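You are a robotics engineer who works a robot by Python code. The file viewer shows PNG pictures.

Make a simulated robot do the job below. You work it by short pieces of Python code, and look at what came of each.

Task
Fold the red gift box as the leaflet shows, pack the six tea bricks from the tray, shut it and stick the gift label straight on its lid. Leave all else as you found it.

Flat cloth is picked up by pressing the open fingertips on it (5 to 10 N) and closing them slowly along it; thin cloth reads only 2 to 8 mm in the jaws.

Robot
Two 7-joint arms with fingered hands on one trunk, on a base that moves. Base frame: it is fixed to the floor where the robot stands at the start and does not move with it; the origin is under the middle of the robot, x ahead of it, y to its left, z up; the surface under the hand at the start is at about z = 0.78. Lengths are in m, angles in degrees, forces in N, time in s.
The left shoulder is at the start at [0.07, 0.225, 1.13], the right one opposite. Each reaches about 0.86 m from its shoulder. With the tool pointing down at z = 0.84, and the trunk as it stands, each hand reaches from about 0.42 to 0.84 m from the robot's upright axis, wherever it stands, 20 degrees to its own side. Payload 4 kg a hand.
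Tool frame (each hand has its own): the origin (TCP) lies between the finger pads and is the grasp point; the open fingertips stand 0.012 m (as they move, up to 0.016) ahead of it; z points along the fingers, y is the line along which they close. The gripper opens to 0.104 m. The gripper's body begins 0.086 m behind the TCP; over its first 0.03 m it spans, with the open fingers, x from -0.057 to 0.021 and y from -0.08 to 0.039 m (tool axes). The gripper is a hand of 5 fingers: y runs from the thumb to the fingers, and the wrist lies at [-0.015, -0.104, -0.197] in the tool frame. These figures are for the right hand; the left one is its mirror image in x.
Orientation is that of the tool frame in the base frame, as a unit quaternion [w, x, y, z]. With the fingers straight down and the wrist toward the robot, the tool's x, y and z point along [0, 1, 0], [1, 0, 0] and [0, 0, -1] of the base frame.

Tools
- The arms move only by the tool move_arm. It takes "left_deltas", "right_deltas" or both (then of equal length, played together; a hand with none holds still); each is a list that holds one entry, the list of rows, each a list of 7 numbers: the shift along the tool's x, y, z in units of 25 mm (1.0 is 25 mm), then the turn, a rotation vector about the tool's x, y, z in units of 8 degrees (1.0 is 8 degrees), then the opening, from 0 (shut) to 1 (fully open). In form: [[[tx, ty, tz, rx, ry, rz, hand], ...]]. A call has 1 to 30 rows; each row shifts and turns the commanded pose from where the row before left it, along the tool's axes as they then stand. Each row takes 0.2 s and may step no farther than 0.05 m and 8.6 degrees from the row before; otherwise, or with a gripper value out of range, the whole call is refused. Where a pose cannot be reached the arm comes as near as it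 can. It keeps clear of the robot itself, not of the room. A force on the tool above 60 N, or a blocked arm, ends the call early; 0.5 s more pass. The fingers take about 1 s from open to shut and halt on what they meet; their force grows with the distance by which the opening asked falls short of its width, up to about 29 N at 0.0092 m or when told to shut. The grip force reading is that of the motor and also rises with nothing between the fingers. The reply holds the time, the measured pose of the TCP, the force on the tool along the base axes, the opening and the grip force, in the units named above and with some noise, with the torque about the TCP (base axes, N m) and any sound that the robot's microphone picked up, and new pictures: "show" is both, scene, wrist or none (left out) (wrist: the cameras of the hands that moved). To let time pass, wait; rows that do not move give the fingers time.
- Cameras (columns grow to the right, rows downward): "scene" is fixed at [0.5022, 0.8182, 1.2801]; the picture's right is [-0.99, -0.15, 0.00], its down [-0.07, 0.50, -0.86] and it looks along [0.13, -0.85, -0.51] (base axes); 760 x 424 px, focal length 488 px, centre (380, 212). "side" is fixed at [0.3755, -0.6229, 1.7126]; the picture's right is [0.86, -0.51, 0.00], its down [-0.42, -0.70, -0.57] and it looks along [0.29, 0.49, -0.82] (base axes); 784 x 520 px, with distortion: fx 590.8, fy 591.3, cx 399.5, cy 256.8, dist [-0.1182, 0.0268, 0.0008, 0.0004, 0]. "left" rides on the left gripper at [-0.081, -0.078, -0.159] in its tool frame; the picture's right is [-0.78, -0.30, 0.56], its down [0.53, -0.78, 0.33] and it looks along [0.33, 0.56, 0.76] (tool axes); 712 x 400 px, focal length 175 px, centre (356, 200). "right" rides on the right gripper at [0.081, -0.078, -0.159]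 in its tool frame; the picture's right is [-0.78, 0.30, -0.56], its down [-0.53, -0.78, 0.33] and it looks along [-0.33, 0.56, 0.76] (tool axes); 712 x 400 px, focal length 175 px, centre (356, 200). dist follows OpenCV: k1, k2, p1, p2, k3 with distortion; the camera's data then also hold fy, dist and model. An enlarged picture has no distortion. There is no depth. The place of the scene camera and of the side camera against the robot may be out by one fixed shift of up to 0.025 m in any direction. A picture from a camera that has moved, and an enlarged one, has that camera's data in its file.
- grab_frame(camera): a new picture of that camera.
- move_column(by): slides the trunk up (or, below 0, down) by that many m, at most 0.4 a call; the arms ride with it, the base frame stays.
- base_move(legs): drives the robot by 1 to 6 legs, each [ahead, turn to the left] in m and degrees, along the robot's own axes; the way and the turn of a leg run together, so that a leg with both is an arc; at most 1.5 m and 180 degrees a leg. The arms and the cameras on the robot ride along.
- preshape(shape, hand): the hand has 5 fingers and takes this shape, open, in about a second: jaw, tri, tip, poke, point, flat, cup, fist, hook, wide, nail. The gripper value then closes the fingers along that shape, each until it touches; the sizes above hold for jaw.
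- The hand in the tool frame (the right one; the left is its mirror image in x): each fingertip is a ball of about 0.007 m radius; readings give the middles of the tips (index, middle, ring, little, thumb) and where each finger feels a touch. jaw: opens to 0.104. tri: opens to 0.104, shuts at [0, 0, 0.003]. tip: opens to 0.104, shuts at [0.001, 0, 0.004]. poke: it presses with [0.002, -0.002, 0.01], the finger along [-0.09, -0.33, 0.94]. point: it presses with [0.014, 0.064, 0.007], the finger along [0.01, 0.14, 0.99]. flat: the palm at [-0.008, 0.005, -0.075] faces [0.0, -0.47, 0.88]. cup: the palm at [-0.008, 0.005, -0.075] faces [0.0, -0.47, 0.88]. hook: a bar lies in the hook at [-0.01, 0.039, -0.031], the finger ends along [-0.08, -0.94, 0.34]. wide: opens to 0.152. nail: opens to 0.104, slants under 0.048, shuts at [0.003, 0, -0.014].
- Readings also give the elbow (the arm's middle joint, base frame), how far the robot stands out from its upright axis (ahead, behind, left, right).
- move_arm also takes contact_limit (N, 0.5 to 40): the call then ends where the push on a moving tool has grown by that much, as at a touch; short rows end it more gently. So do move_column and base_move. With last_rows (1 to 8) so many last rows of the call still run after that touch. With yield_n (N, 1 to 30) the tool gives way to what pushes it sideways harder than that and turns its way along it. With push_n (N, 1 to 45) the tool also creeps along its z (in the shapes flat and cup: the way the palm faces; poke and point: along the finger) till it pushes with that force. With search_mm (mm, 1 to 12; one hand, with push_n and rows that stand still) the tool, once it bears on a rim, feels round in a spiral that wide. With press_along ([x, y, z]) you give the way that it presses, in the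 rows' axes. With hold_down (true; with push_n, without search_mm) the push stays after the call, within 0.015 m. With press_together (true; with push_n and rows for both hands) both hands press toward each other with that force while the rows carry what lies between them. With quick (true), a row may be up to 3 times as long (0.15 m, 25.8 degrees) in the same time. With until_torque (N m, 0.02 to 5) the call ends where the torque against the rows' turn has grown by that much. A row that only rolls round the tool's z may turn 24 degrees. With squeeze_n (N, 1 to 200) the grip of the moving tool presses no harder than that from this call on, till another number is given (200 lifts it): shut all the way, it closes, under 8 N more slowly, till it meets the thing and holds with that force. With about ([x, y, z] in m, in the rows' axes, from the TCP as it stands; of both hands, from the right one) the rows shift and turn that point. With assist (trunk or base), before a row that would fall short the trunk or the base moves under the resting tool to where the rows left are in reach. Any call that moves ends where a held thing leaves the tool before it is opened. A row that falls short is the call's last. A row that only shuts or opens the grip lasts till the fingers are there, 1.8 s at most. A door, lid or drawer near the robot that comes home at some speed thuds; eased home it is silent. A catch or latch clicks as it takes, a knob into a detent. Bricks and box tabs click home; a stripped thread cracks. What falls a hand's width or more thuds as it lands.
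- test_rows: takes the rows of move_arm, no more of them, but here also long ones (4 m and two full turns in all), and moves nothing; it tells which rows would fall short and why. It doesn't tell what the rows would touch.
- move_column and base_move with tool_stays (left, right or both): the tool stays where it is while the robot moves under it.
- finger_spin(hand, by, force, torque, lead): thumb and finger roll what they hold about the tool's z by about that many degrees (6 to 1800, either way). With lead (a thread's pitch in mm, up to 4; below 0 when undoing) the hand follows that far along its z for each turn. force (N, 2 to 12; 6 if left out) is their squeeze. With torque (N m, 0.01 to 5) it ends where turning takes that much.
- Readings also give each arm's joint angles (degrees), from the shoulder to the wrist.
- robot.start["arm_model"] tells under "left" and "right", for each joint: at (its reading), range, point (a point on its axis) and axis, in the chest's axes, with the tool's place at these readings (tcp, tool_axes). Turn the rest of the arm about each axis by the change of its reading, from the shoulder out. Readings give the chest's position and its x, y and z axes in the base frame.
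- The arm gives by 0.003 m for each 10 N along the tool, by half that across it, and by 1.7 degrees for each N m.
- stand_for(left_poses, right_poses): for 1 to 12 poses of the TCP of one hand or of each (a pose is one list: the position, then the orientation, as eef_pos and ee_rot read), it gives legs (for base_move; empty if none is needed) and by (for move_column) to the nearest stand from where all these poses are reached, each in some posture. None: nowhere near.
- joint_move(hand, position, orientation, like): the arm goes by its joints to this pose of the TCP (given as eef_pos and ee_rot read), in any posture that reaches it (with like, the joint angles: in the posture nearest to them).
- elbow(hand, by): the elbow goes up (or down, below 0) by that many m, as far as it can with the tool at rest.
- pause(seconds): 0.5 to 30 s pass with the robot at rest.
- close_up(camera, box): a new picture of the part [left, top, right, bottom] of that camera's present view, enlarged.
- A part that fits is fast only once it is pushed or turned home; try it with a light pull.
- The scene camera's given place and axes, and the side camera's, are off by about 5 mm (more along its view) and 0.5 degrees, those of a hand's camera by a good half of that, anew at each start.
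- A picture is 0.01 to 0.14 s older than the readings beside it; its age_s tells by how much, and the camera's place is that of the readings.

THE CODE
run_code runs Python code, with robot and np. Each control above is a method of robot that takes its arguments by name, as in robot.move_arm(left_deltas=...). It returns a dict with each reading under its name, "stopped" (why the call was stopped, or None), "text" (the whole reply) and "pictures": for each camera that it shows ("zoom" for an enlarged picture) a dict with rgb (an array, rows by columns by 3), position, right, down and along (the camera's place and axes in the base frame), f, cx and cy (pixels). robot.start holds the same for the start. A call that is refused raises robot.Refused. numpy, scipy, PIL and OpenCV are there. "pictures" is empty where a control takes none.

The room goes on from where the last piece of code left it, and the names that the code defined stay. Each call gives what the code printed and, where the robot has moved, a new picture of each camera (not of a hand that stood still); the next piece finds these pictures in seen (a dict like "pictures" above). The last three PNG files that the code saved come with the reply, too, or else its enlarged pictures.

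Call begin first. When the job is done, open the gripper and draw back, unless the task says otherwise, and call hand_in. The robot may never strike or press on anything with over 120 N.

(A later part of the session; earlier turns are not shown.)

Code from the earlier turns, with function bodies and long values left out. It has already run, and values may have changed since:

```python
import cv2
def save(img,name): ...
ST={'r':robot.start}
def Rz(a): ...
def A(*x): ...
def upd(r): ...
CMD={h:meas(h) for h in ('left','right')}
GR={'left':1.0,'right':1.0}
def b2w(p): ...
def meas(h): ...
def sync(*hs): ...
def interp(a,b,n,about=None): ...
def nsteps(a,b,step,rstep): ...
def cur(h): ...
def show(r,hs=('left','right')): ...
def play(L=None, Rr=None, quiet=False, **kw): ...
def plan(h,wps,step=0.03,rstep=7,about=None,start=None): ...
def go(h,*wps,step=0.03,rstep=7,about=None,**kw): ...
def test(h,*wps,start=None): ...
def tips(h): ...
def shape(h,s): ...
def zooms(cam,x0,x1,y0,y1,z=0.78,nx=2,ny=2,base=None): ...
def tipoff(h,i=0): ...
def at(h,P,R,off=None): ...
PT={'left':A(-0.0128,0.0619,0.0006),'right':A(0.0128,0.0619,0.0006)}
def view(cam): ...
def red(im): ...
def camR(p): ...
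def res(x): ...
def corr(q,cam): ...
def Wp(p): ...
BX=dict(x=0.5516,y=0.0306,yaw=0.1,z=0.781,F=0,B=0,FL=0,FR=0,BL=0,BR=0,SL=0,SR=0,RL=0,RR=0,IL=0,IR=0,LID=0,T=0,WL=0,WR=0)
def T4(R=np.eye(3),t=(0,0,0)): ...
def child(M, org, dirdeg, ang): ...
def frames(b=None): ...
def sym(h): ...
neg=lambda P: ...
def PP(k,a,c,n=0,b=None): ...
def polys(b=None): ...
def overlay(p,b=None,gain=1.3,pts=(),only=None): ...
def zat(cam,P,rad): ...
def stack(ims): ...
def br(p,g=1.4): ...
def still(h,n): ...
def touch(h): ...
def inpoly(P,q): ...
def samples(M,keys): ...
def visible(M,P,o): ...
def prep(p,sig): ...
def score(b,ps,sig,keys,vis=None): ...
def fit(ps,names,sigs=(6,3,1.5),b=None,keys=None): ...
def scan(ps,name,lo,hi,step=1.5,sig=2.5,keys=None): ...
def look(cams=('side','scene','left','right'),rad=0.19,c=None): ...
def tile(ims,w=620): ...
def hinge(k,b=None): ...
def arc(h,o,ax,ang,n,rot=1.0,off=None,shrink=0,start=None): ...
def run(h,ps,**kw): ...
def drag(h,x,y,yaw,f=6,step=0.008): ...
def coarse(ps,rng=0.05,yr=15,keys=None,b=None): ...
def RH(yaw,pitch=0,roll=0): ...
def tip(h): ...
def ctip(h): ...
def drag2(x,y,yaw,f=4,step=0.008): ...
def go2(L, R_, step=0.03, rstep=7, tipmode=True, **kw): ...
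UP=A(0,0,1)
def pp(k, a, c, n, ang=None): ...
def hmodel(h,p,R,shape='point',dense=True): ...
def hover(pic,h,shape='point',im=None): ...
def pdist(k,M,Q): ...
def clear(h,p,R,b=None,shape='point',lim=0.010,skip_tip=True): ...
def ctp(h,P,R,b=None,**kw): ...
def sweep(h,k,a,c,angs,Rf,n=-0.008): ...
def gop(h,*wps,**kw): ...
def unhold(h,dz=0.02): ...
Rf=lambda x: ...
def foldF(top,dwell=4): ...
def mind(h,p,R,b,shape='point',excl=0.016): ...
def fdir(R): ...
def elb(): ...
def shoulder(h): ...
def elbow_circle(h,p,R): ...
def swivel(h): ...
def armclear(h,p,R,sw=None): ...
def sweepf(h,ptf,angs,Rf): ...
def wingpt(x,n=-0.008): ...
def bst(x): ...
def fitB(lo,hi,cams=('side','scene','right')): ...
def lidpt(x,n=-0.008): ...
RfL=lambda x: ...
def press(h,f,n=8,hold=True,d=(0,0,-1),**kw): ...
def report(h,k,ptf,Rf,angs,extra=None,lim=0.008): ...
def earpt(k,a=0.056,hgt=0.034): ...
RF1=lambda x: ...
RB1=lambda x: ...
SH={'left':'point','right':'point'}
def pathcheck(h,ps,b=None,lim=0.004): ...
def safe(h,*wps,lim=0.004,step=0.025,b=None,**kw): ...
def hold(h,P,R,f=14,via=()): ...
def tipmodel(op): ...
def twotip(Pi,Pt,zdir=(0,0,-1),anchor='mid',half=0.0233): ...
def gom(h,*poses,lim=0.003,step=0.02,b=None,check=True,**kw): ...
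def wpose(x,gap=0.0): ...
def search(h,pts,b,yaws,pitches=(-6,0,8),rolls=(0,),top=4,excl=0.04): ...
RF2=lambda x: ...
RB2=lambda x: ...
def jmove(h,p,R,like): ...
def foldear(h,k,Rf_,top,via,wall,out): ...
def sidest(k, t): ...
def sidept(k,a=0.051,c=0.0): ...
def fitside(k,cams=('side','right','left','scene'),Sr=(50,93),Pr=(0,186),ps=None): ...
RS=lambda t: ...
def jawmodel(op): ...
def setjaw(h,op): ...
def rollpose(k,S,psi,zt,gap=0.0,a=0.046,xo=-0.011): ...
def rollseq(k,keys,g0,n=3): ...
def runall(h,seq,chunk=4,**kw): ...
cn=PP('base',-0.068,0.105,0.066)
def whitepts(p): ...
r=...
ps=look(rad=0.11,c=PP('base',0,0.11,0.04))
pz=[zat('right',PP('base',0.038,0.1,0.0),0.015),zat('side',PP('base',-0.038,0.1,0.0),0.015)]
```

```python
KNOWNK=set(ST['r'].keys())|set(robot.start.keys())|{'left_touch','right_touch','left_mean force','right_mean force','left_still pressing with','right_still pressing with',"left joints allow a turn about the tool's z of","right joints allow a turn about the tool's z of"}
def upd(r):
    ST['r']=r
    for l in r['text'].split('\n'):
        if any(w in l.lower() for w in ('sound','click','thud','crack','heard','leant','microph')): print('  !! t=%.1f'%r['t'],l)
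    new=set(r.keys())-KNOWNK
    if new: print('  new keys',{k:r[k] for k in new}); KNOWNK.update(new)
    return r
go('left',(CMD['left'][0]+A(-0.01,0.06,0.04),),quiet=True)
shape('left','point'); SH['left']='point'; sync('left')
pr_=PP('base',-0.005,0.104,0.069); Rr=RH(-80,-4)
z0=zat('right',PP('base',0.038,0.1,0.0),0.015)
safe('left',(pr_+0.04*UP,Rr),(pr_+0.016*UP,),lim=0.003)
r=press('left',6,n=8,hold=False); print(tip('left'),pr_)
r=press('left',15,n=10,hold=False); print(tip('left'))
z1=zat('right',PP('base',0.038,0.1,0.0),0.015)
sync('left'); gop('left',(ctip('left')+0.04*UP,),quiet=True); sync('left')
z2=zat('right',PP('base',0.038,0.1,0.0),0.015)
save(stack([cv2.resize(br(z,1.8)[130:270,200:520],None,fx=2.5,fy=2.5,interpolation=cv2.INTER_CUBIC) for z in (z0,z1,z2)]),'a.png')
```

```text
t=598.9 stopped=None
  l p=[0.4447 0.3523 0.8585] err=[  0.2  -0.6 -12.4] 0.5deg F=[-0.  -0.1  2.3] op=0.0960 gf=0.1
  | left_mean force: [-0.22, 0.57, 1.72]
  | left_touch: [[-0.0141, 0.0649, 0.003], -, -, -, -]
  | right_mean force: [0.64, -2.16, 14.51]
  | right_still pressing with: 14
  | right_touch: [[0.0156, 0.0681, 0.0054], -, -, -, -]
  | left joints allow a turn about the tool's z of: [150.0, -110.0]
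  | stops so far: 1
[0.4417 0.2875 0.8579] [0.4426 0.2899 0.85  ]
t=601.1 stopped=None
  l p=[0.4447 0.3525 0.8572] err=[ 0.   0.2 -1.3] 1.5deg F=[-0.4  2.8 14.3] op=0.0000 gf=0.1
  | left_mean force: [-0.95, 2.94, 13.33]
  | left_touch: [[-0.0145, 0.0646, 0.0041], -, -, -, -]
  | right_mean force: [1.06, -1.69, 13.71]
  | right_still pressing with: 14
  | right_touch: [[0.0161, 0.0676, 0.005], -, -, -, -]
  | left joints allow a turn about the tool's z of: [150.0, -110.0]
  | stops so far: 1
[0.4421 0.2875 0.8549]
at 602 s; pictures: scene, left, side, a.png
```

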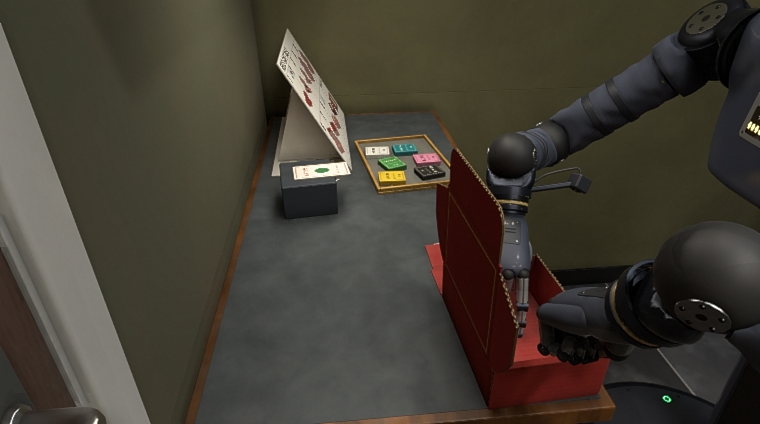

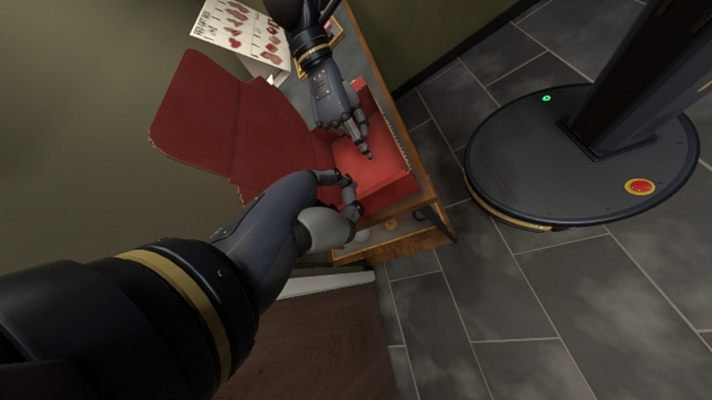

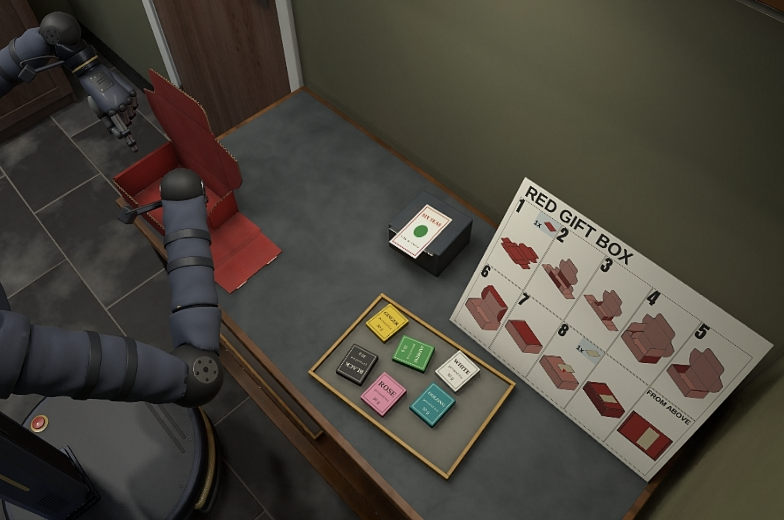

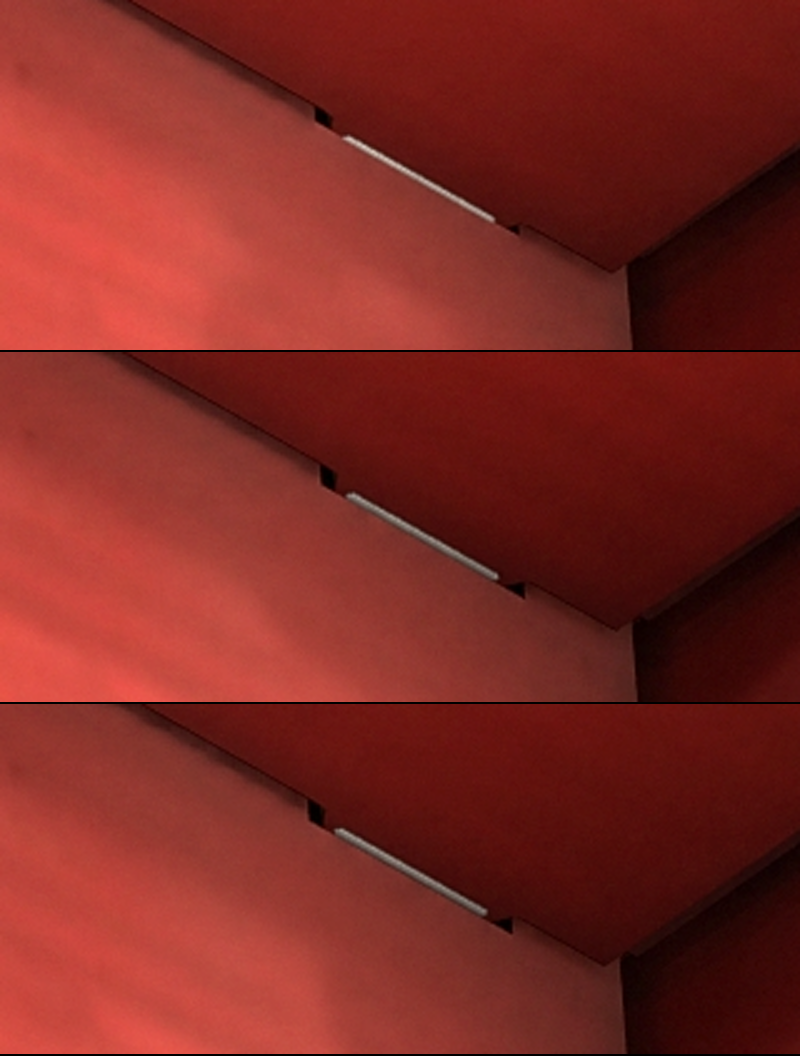

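```python
_cu,_gf=robot.close_up,robot.grab_frame
def _snd(r):
    for l in r['text'].split('\n'):
        if any(w in l.lower() for w in ('sound','click','thud','crack','heard','microph')): print('  !! (picture)',l[:200])
    return r
def zoom(cam,box):
    p=_snd(_cu(camera=cam,box=[int(b) for b in box]))['pictures']['zoom']; p['_cam']=cam; return Wp(p)
def grab(cam):
    p=_snd(_gf(camera=cam))['pictures'][cam]; p['_cam']=cam; return Wp(p)
unhold('right',0.02)
safe('right',(ctip('right')+0.10*UP,),(A(0.36,-0.08,0.93),RH(50,10)))
safe('left',(ctip('left')+A(-0.01,0.02,0.05),))
shape('left','jaw'); go('left',(None,None,0.40),quiet=True); setjaw('left',0.042); sync('left')
ps=look(rad=0.16,c=PP('base',0,0,0.05)); fit(ps,['x','y','yaw','F','B','LID','FR','BR'],sigs=(2.5,1.5))
def wallgrip(k,z=0.042):
    s=1 if k=='L' else -1
    return PP('base',-0.011,s*0.105,z),RH(BX['yaw']-90*s,0)
def movebox(h,x,y,yaw,step=0.008,dz=0):
    p,R,g=cur(h);c0=A(BX['x'],BX['y'],0);c1=A(x,y,dz);dy=yaw-BX['yaw']
    n=max(2,int(np.ceil(np.linalg.norm(c1-c0)/step)),int(abs(dy)/2)+1)
    ps=[(c0+(c1-c0)*i/n+Rz(dy*i/n)@(p-c0),Rz(dy*i/n)@R,g) for i in range(1,n+1)]
    print(test(h,ps[len(ps)//2],ps[-1])[:120].split('\n')[0],armclear(h,*ps[-1][:2]))
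    r=run(h,ps);BX.update(x=x,y=y,yaw=yaw);return r
p,R=wallgrip('L')
gom('left',(p+0.07*UP,R),(p,R),lim=0.002); r=go('left',(None,None,0.0),squeeze_n=14)
movebox('left',0.452,0.125,-17)
ps=look(rad=0.18,c=PP('base',0,-0.03,0.05)); fit(ps,['x','y','yaw'],sigs=(5,2.5,1.5))
save(tile([overlay(p) for p in ps[:2]]),'a.png')
```

```text
{'x': 0.4537, 'y': 0.1856, 'yaw': 3.6, 'F': 87.7, 'B': 87.9, 'LID': 0.7, 'FR': 92.5, 'BR': 87.9}
t=614.6 stopped=None
  l p=[0.4358 0.2895 0.8245] err=[-0.4 -0.1  1.5] 0.3deg F=[ 0.2 -1.   1.2] op=0.0028 gf=13.3
  | left_mean force: [0.11, -0.22, 0.14]
  | left_touch: [[-0.006, 0.0016, 0.0044], [0.0113, 0.0027, 0.0035], [0.0274, 0.0017, -0.0003], [0.0433, 0.0022, -0.0119], [0.0006, -0.0077, 0.0038]]
  | right_mean force: [-0.09, -0.05, 0.36]
  | left joints allow a turn about the tool's z of: [150.0, -110.0]
  | stops so far: 1
every row is in reach {'elbow': array([0.274, 0.503, 0.95 ]), 'table': 0.179, 'reach': 0.481}
t=617.3 stopped=None
  l p=[0.471  0.2283 0.8244] err=[-1.2 -0.4  1.4] 0.5deg F=[-0.2  0.6  0.3] op=0.0018 gf=13.8
  | left_touch: [[-0.006, 0.0039, 0.0052], [0.0112, 0.0027, 0.0034], [0.0272, 0.0005, -0.0006], [0.0417, 0.0001, -0.0124], [-0.0001, -0.0055, 0.003]]
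  | left joints allow a turn about the tool's z of: [130.0, -140.0]
  | stops so far: 1
{'x': 0.4615, 'y': 0.1252, 'yaw': -11.5}
at 617 s; pictures: scene, right, left, side, a.png
```

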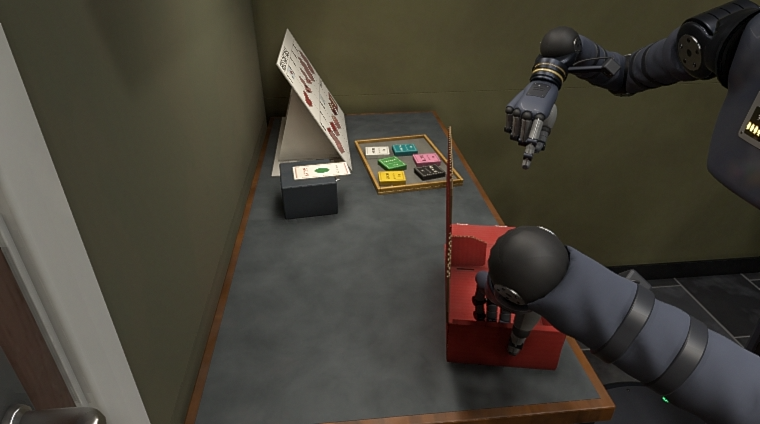

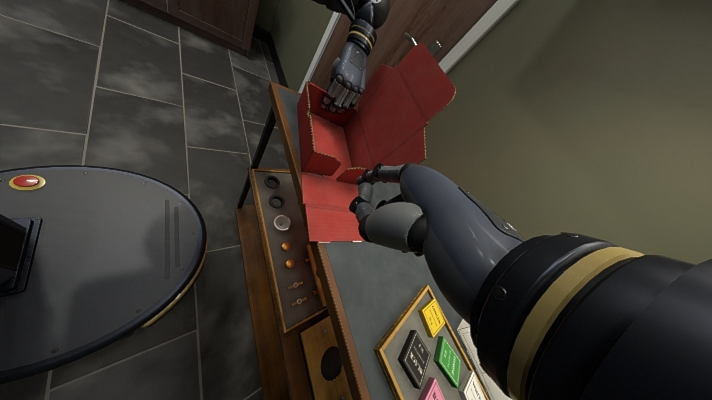

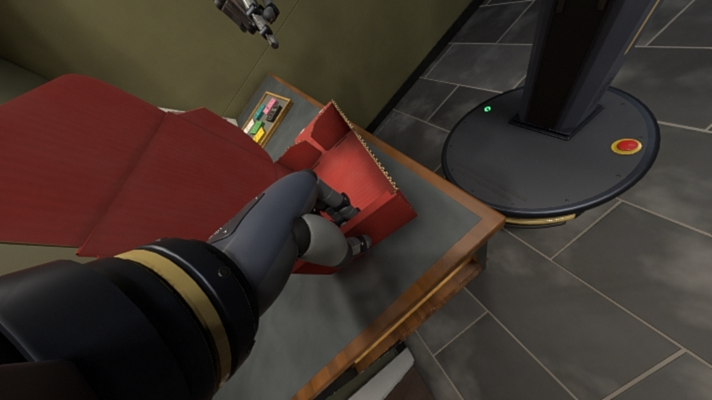

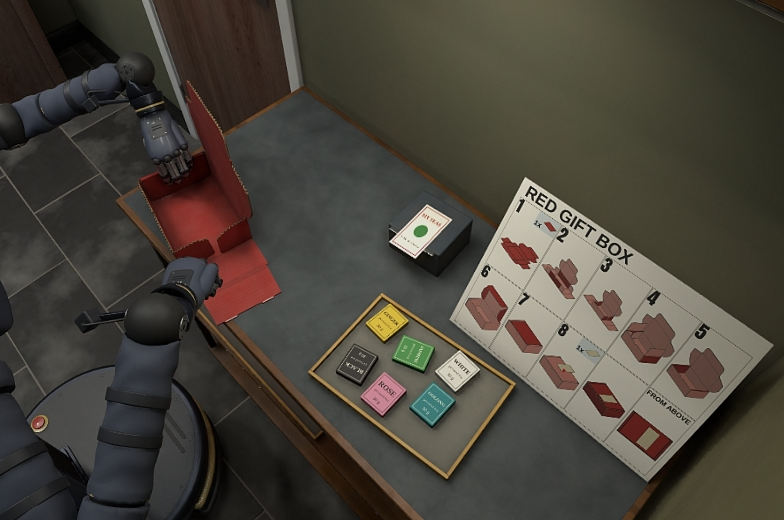

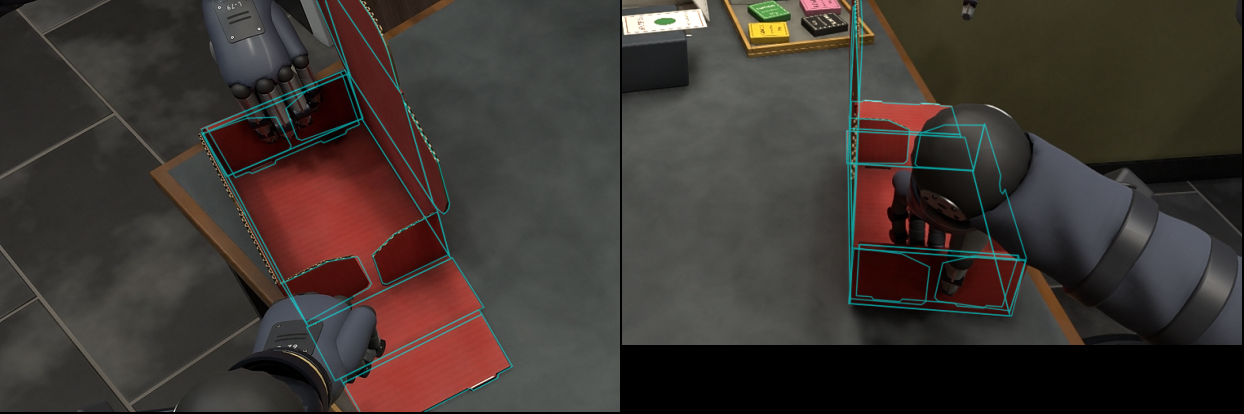

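```python
ps=[grab(c) for c in ('side','scene','left','right')]
save(tile([overlay(ps[0]),overlay(ps[1]),overlay(ps[2]),overlay(ps[3])],w=780),'a.png')
print(meas('left'),meas('right'))
```

```text
(array([0.471 , 0.2283, 0.8244]), array([[ 0.9568, -0.2908, -0.004 ],
       [-0.2908, -0.9567, -0.0072],
       [-0.0018,  0.008 , -1.    ]])) (array([ 0.3308, -0.134 ,  0.9193]), array([[-0.7684,  0.6308,  0.1082],
       [ 0.64  ,  0.7572,  0.1306],
       [ 0.0005,  0.1696, -0.9855]]))
at 617 s; pictures: a.png
```

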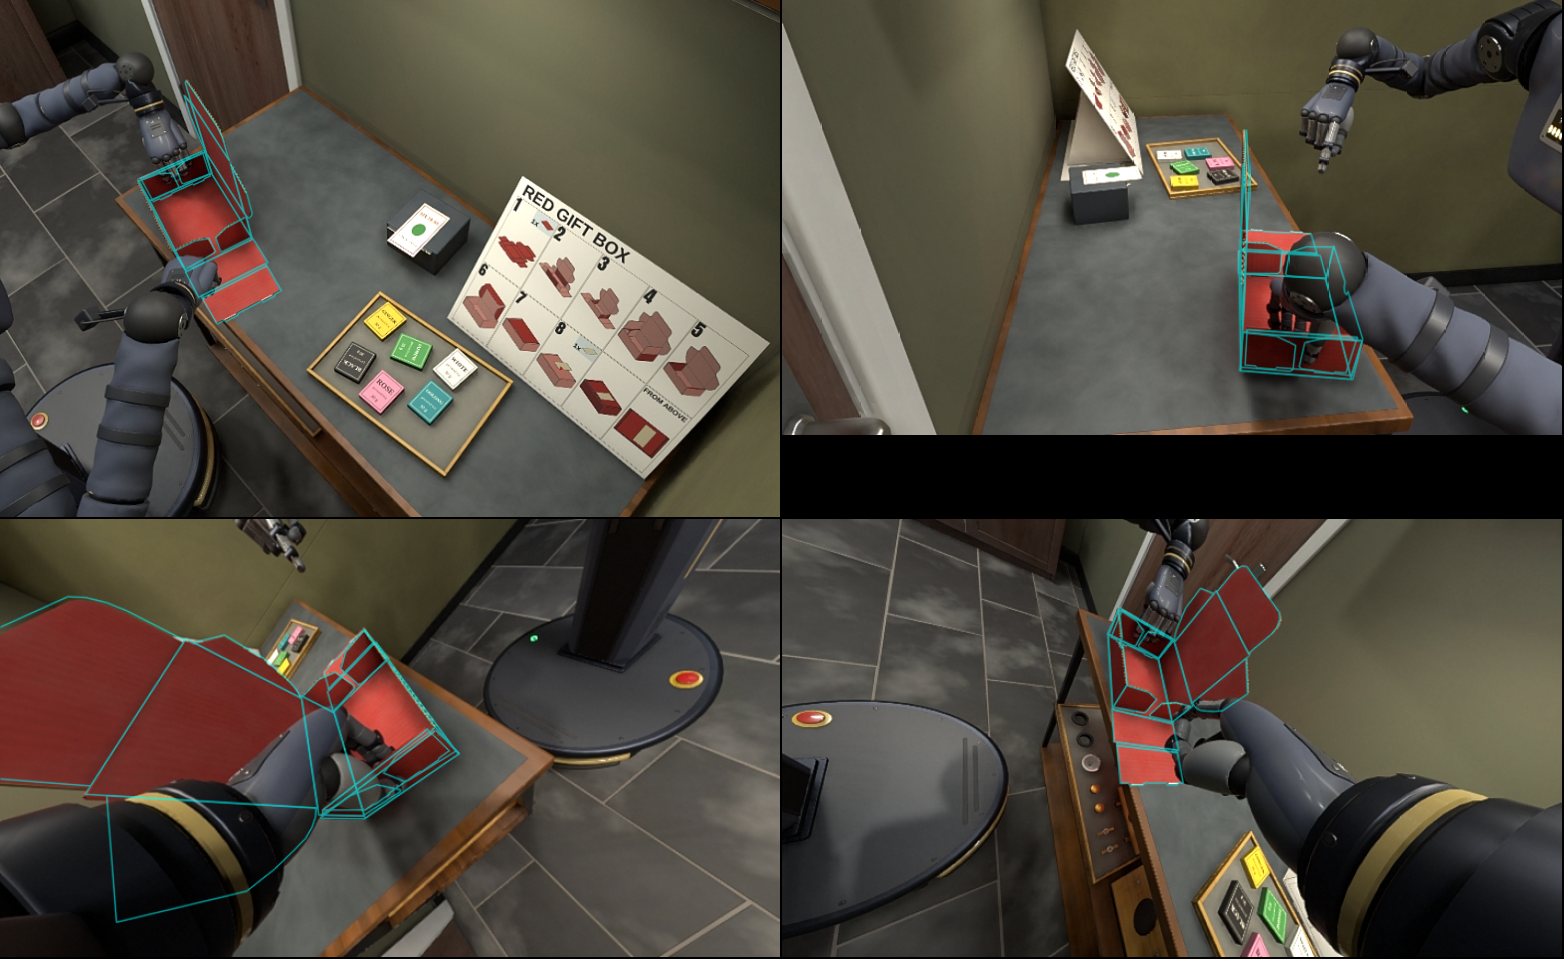

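```python
r=movebox('left',0.452,0.125,-16.5)
ps=look(('side','scene','right'),rad=0.2)
fit(ps,['x','y','yaw'],sigs=(6,3,1.5))
print(PP('IR',0.0664,0.066),PP('IR',0.0664,-0.066),PP('base',-0.0716,-0.1082))
save(tile([overlay(p) for p in ps],w=780),'a.png')
```

```text
every row is in reach {'elbow': array([0.276, 0.485, 0.937]), 'table': 0.167, 'reach': 0.488}
t=618.3 stopped=None
  l p=[0.4699 0.2258 0.8238] err=[-1.7 -1.3  0.8] 0.5deg F=[-0.3  0.3 -0.9] op=0.0016 gf=14.0
  | left_touch: [[-0.0051, 0.0045, 0.0054], [0.0114, 0.0013, 0.0026], [0.027, 0.0015, -0.0004], [0.0422, -0.0013, -0.0115], [0.0, -0.0066, 0.003]]
  | left joints allow a turn about the tool's z of: [120.0, -140.0]
  | stops so far: 1
{'x': 0.4538, 'y': 0.124, 'yaw': -15.7}
[ 0.4501 -0.1336  0.781 ] [ 0.323  -0.0979  0.781 ] [0.3556 0.0392 0.781 ]
at 618 s; pictures: scene, left, side, a.png
```

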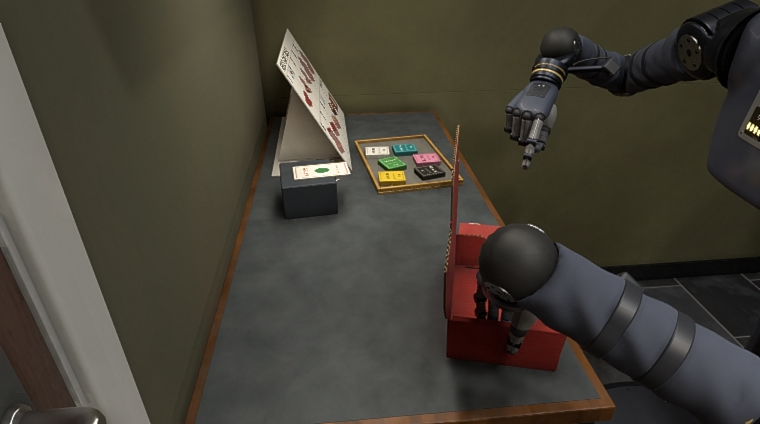

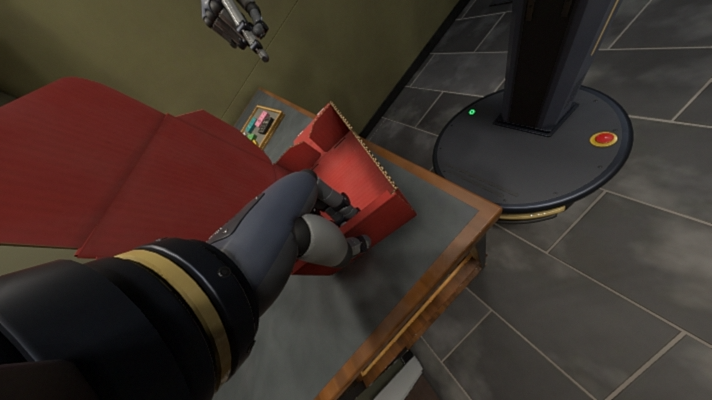

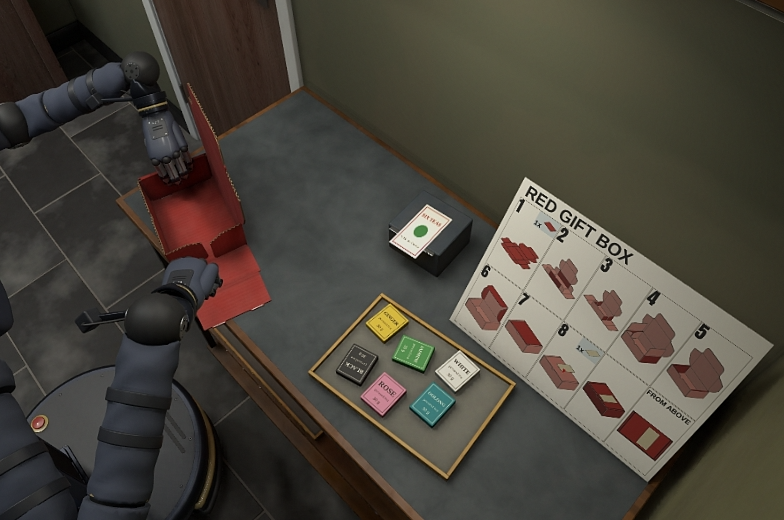

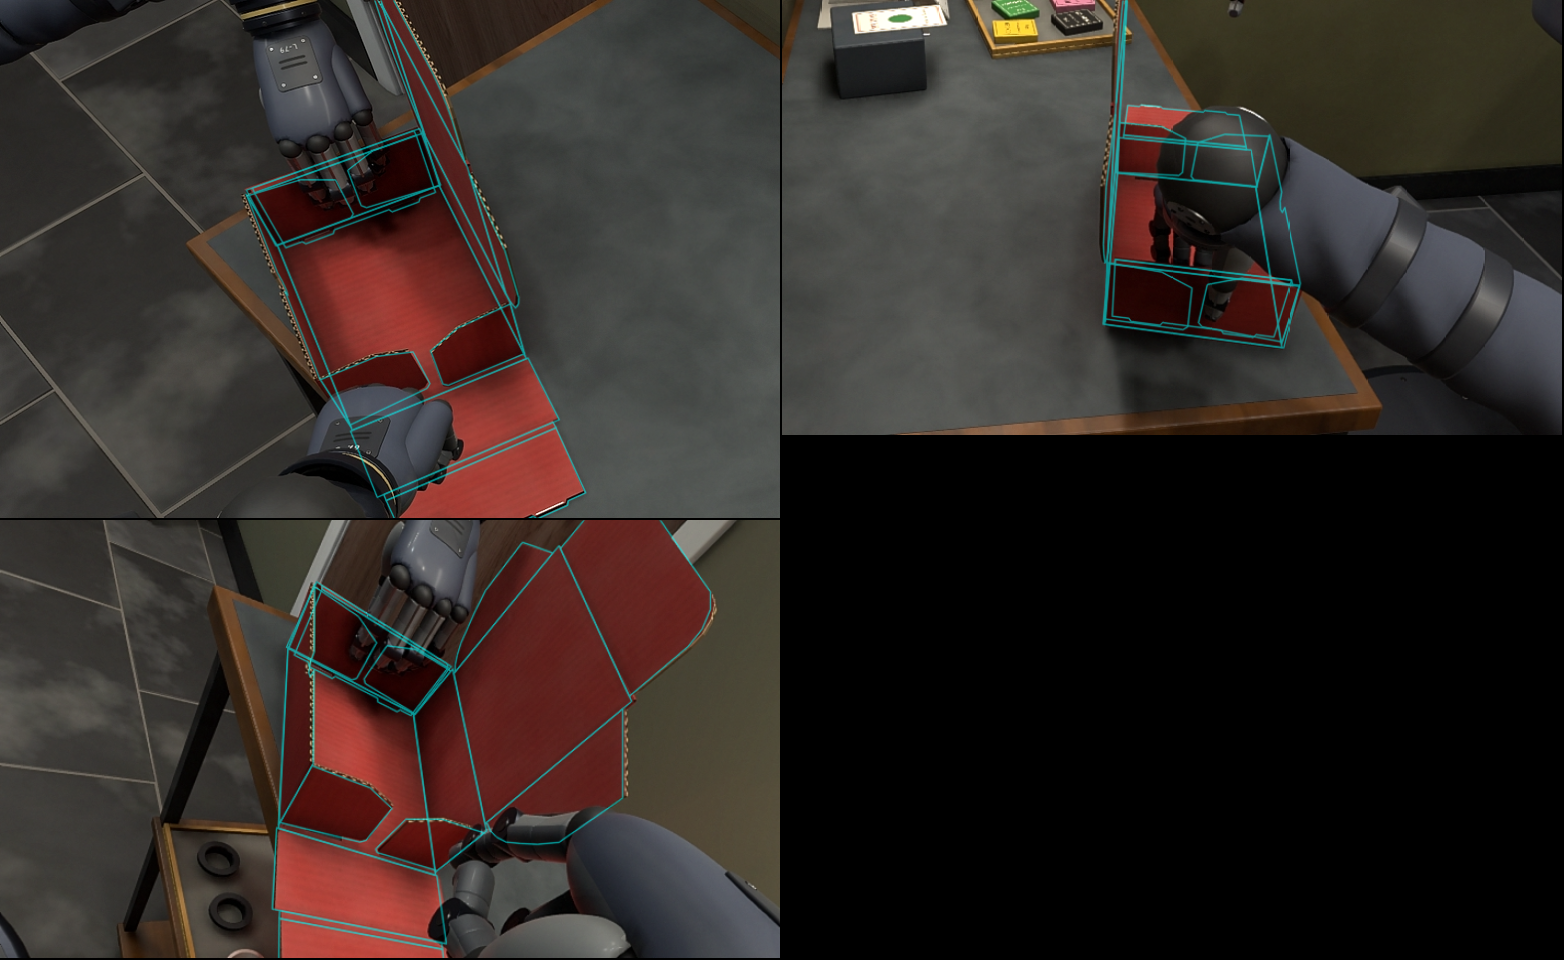

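```python
sync('left');p,R=CMD['left']
r=run('left',[(p,R,0.3)]*2,quiet=True)
r=go('left',(p+0.10*UP,R,0.3),step=0.015,quiet=True)
ps=look(('side','scene','right'),rad=0.2)
fit(ps,['x','y','yaw','F','B'],sigs=(3,1.5))
SH['left']='point'
search('left',[(-0.012,0.01),(-0.012,-0.01),(-0.012,-0.03)],BX,[-100,-93,-86,-79,-72],pitches=(-8,-4,0,6))
print(PP('IR',0.0664,0.066),PP('IR',0.0664,-0.066))
def cR(t): return np.interp(t,[0,15,60],[-0.052,-0.052,0.0])
def fR(t,n=-0.008): return PP('IR',0.051,cR(t),n,sidest('R',t))
def RSR(t): return RH(np.interp(t,[0,15,70],[30,35,80+BX['yaw']]),np.interp(t,[0,50,110,200,222],[55,48,25,-4,-24]))
for t in (-10,-5,0,5,10,15,25,40,60,80,110,140,170,200,222):
    P=fR(t);R=RSR(t);b=sidest('R',max(t,0))
    print(t,P.round(3),ctp('right',P,R,b,lim=0.006),armclear('right',at('right',P,R,PT['right']),R))
```

```text
{'x': 0.4538, 'y': 0.1247, 'yaw': -15.9, 'F': 85.6, 'B': 87.5}
-0.012 0.01 [(9.4, -86.0, -8.0, 0.0), (7.3, -93.0, -8.0, 0.0), (6.4, -79.0, -8.0, 0.0), (5.9, -100.0, -8.0, 0.0)]
-0.012 -0.01 [(25.1, -86.0, -8.0, 0.0), (23.7, -93.0, -8.0, 0.0), (22.2, -86.0, -4.0, 0.0), (19.5, -93.0, -4.0, 0.0)]
-0.012 -0.03 [(25.6, -93.0, 0.0, 0.0), (25.1, -86.0, -8.0, 0.0), (25.1, -93.0, -4.0, 0.0), (23.7, -93.0, -8.0, 0.0)]
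[ 0.449  -0.1329  0.781 ] [ 0.3221 -0.0967  0.781 ]
-10 [ 0.341 -0.083  0.751] {} {'elbow': array([-0.138, -0.224,  0.881]), 'table': 0.188, 'reach': 0.43}
-5 [ 0.34  -0.085  0.762] {'IR:idx': -1.6} {'elbow': array([-0.142, -0.224,  0.885]), 'table': 0.189, 'reach': 0.42}
0 [ 0.34  -0.086  0.773] {'IR:idx': -8.1} {'elbow': array([-0.146, -0.225,  0.888]), 'table': 0.189, 'reach': 0.411}
5 [ 0.34  -0.086  0.781] {'IR:idx': -8.9} {'elbow': array([-0.146, -0.23 ,  0.89 ]), 'table': 0.185, 'reach': 0.403}
10 [ 0.34  -0.086  0.789] {'IR:idx': -7.9} {'elbow': array([-0.146, -0.236,  0.893]), 'table': 0.18, 'reach': 0.396}
15 [ 0.34  -0.085  0.797] {'IR:idx': -6.7} {'elbow': array([-0.144, -0.242,  0.895]), 'table': 0.175, 'reach': 0.39}
25 [ 0.352 -0.086  0.813] {'IR:idx': -4.0} {'elbow': array([-0.123, -0.272,  0.898]), 'table': 0.149, 'reach': 0.386}
40 [ 0.372 -0.079  0.842] {'IR:idx': 0.1} {'elbow': array([-0.082, -0.314,  0.906]), 'table': 0.113, 'reach': 0.382}
60 [ 0.401 -0.061  0.874] {'IR:idx': 2.3} {'elbow': array([-0.011, -0.358,  0.922]), 'table': 0.096, 'reach': 0.386}
80 [ 0.41  -0.027  0.896] {'IR:idx': 3.9} {'elbow': array([ 0.038, -0.379,  0.941]), 'table': 0.136, 'reach': 0.366}
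110 [0.427 0.031 0.906] {'IR:idx': 5.7} {'elbow': array([ 0.113, -0.384,  0.962]), 'table': 0.185, 'reach': 0.336}
140 [0.434 0.056 0.894] {} {'elbow': array([ 0.165, -0.373,  0.974]), 'table': 0.195, 'reach': 0.336}
170 [0.439 0.071 0.871] {} {'elbow': array([ 0.208, -0.353,  0.98 ]), 'table': 0.189, 'reach': 0.347}
200 [0.439 0.074 0.843] {} {'elbow': array([ 0.238, -0.331,  0.983]), 'table': 0.178, 'reach': 0.363}
222 [0.437 0.067 0.824] {'LID:palm': 5.8} {'elbow': array([ 0.296, -0.278,  0.999]), 'table': 0.169, 'reach': 0.403}
at 622 s; pictures: scene, left, side, 869_zoom.png, 870_zoom.png, 872_zoom.png
```

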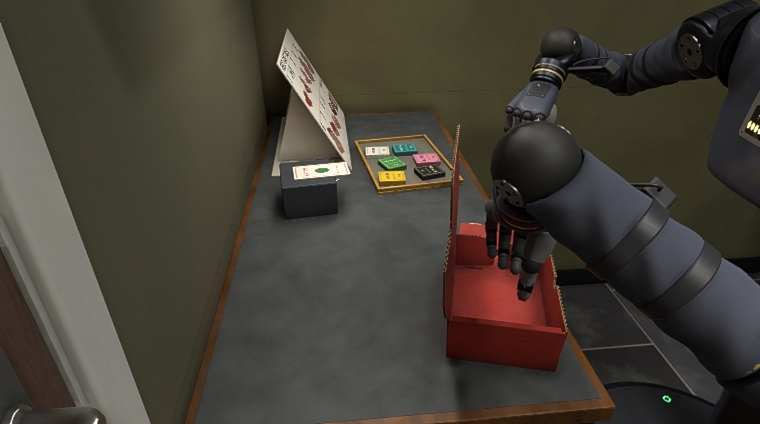

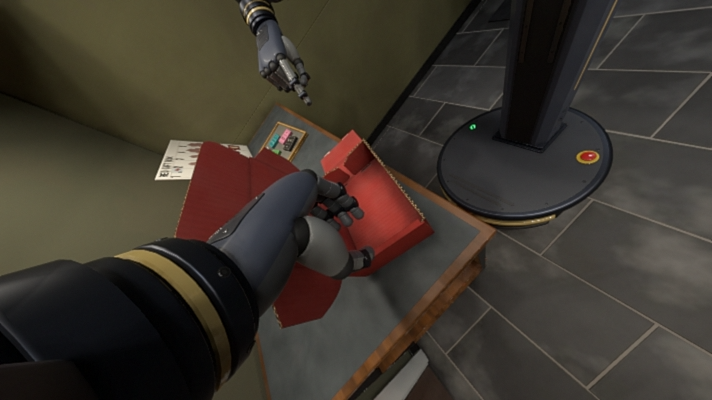

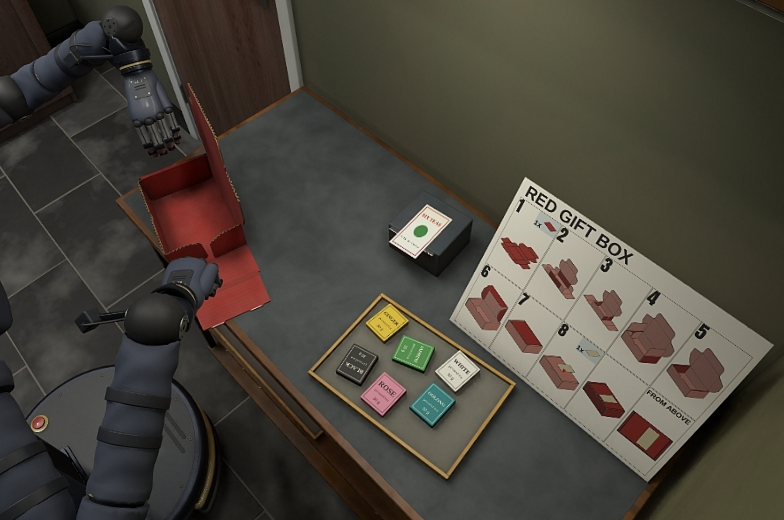

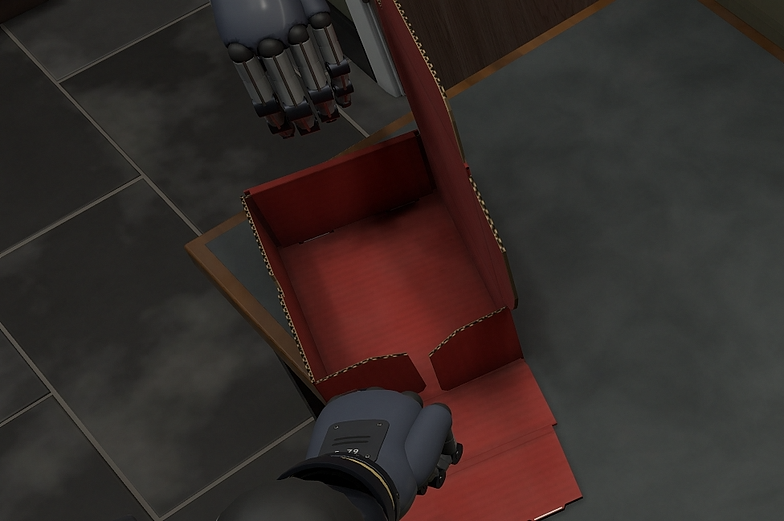

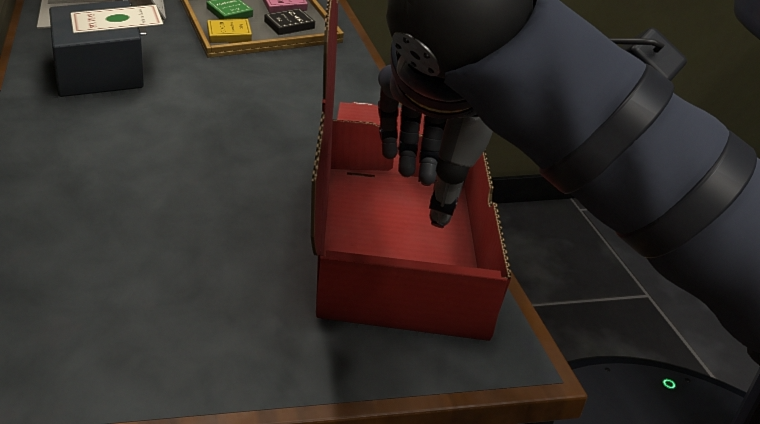

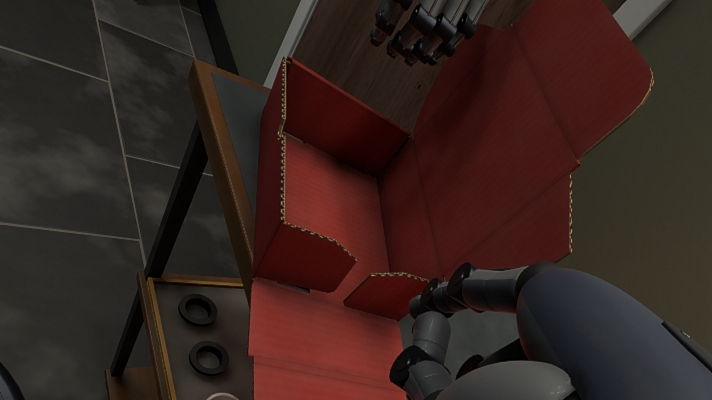

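```python
p,R=CMD['left']
r=go('left',(p+0.03*UP,R,0.3),quiet=True)
shape('left','point');SH['left']='point';sync('left')
RL_=RH(-86,-7);P=PP('base',-0.012,0.003,0.007)
hold('left',P,RL_,14,via=[(P+0.11*UP,RL_)])
def cR(t): return np.interp(t,[0,18,60],[-0.053,-0.053,0.0])
sync('right')
R=RSR(-10);P0=fR(-10);d=Rz(30)@A(1,0,0)
print(test('right',(at('right',P0-0.06*d+0.12*UP,R,PT['right']),R),(at('right',P0-0.06*d,R,PT['right']),R),(at('right',P0,R,PT['right']),R))[:300])
safe('right',(P0-0.06*d+0.13*UP,R),(P0-0.05*d,R))
elb()
ps=look(('side','right'),rad=0.12,c=P0)
save(tile([overlay(p,pts=[P0,tip('right')]) for p in ps],w=780),'a.png')
```

```text
hold left [0.4412 0.1286 0.7884] [-1.6  3.9 13.3]
elbows [0.262 0.511 0.942] [ 0.01  -0.406  0.993]
every row is in reach
right fingertips at the last pose, as now bent (base frame): [[0.35, 0.001, 0.752], [0.303, -0.077, 0.728], [0.309, -0.092, 0.728], [0.315, -0.103, 0.73], [0.318, -0.024, 0.741]]
elbows [0.261 0.509 0.941] [-0.162 -0.146  0.874]
at 632 s; pictures: scene, right, left, side, a.png
```

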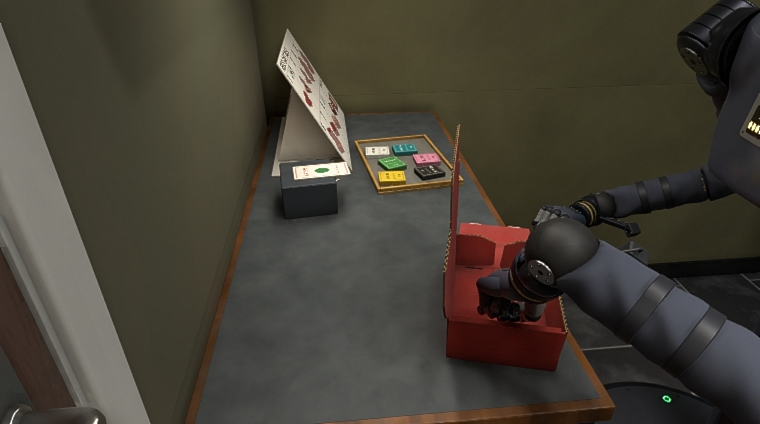

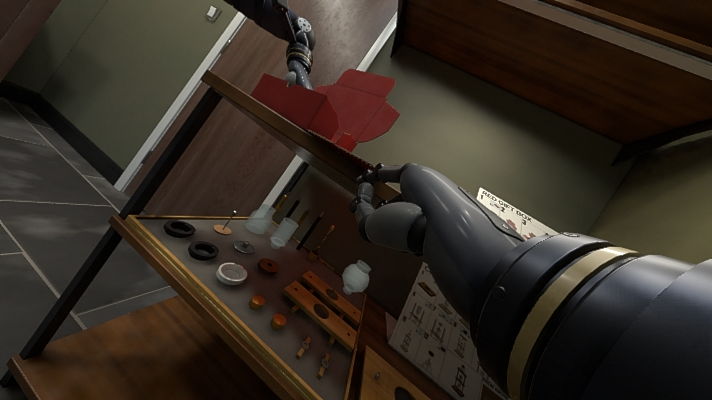

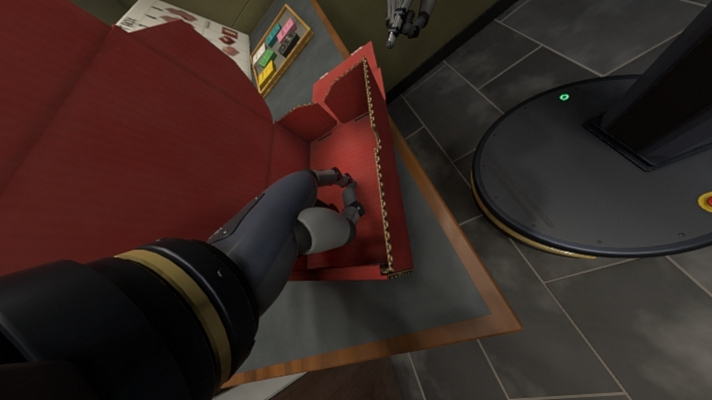

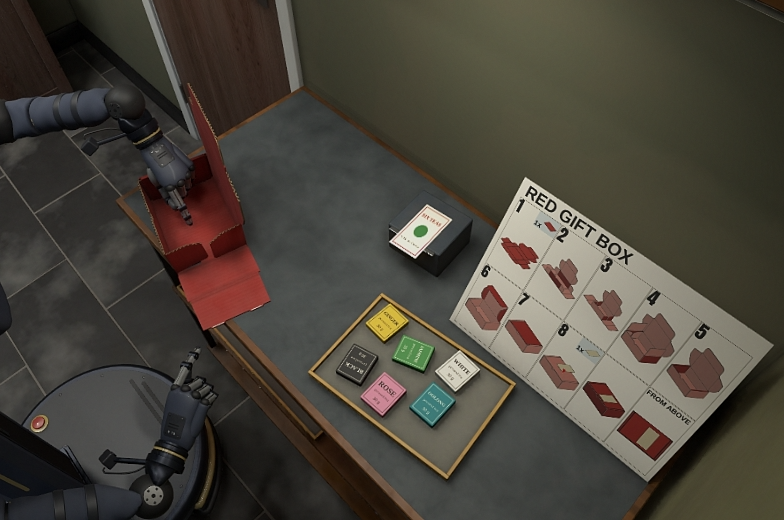

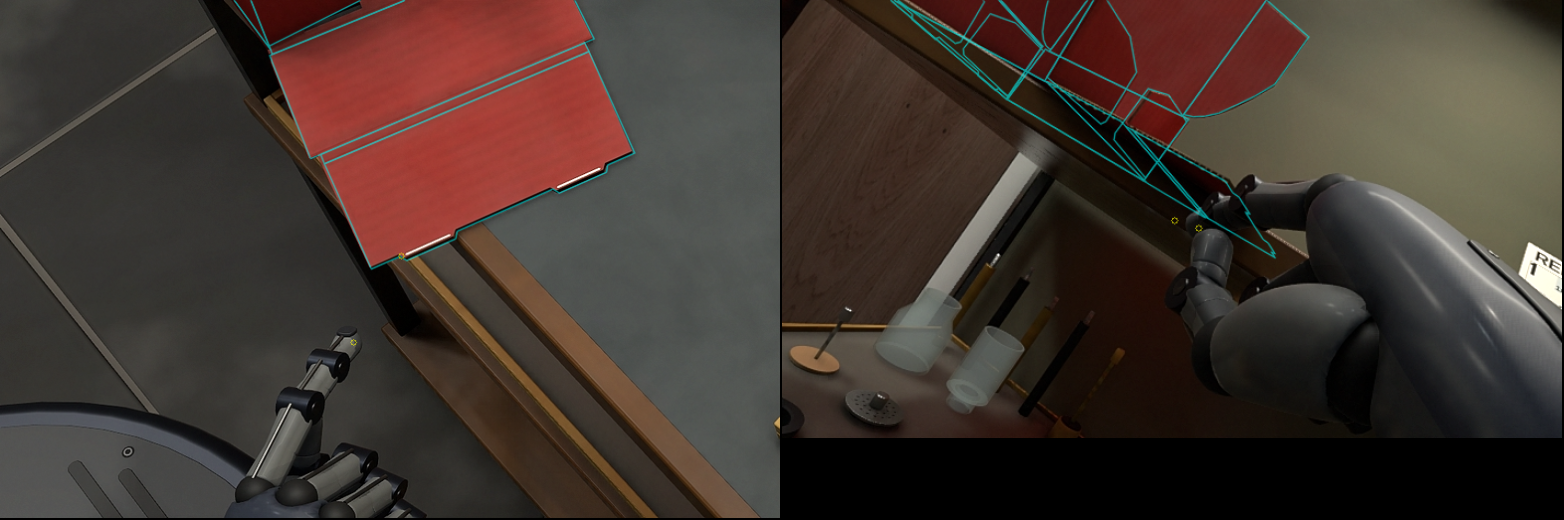

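```python
safe('right',(P0,R),lim=0.002,step=0.012)
r=run('right',sweepf('right',fR,list(np.arange(-7,18,3))+list(np.arange(20,51,3)),RSR))
print(b2w(r['left_force']).round(1),tip('left'))
ps=look(('side','scene','left','right'),rad=0.14,c=PP('base',0,-0.12,0.04))
fit(ps,['x','y','yaw'],sigs=(3,1.5),keys=['base','F','B','LID','SL','IL'])
save(tile([overlay(p,sidest('R',50)) for p in ps],w=780),'a.png')
```

```text
t=639.1 stopped=None
  r p=[ 0.3702 -0.1127  0.812 ] err=[-0.1 -0.4 -1.3] 0.3deg F=[-0.5 -1.7  0.2] op=0.0960 gf=0.0
  | left_still pressing with: 14
  | left_touch: [[-0.015, 0.0677, 0.0052], -, -, -, -]
  | right_touch: [[0.0184, 0.0677, 0.0047], -, -, -, -]
  | right joints allow a turn about the tool's z of: [90.0, -160.0]
  | stops so far: 1
[-0.6  4.6 12.8] [0.4407 0.129  0.7889]
{'x': 0.4546, 'y': 0.126, 'yaw': -16.4}
at 639 s; pictures: scene, right, side, a.png
```

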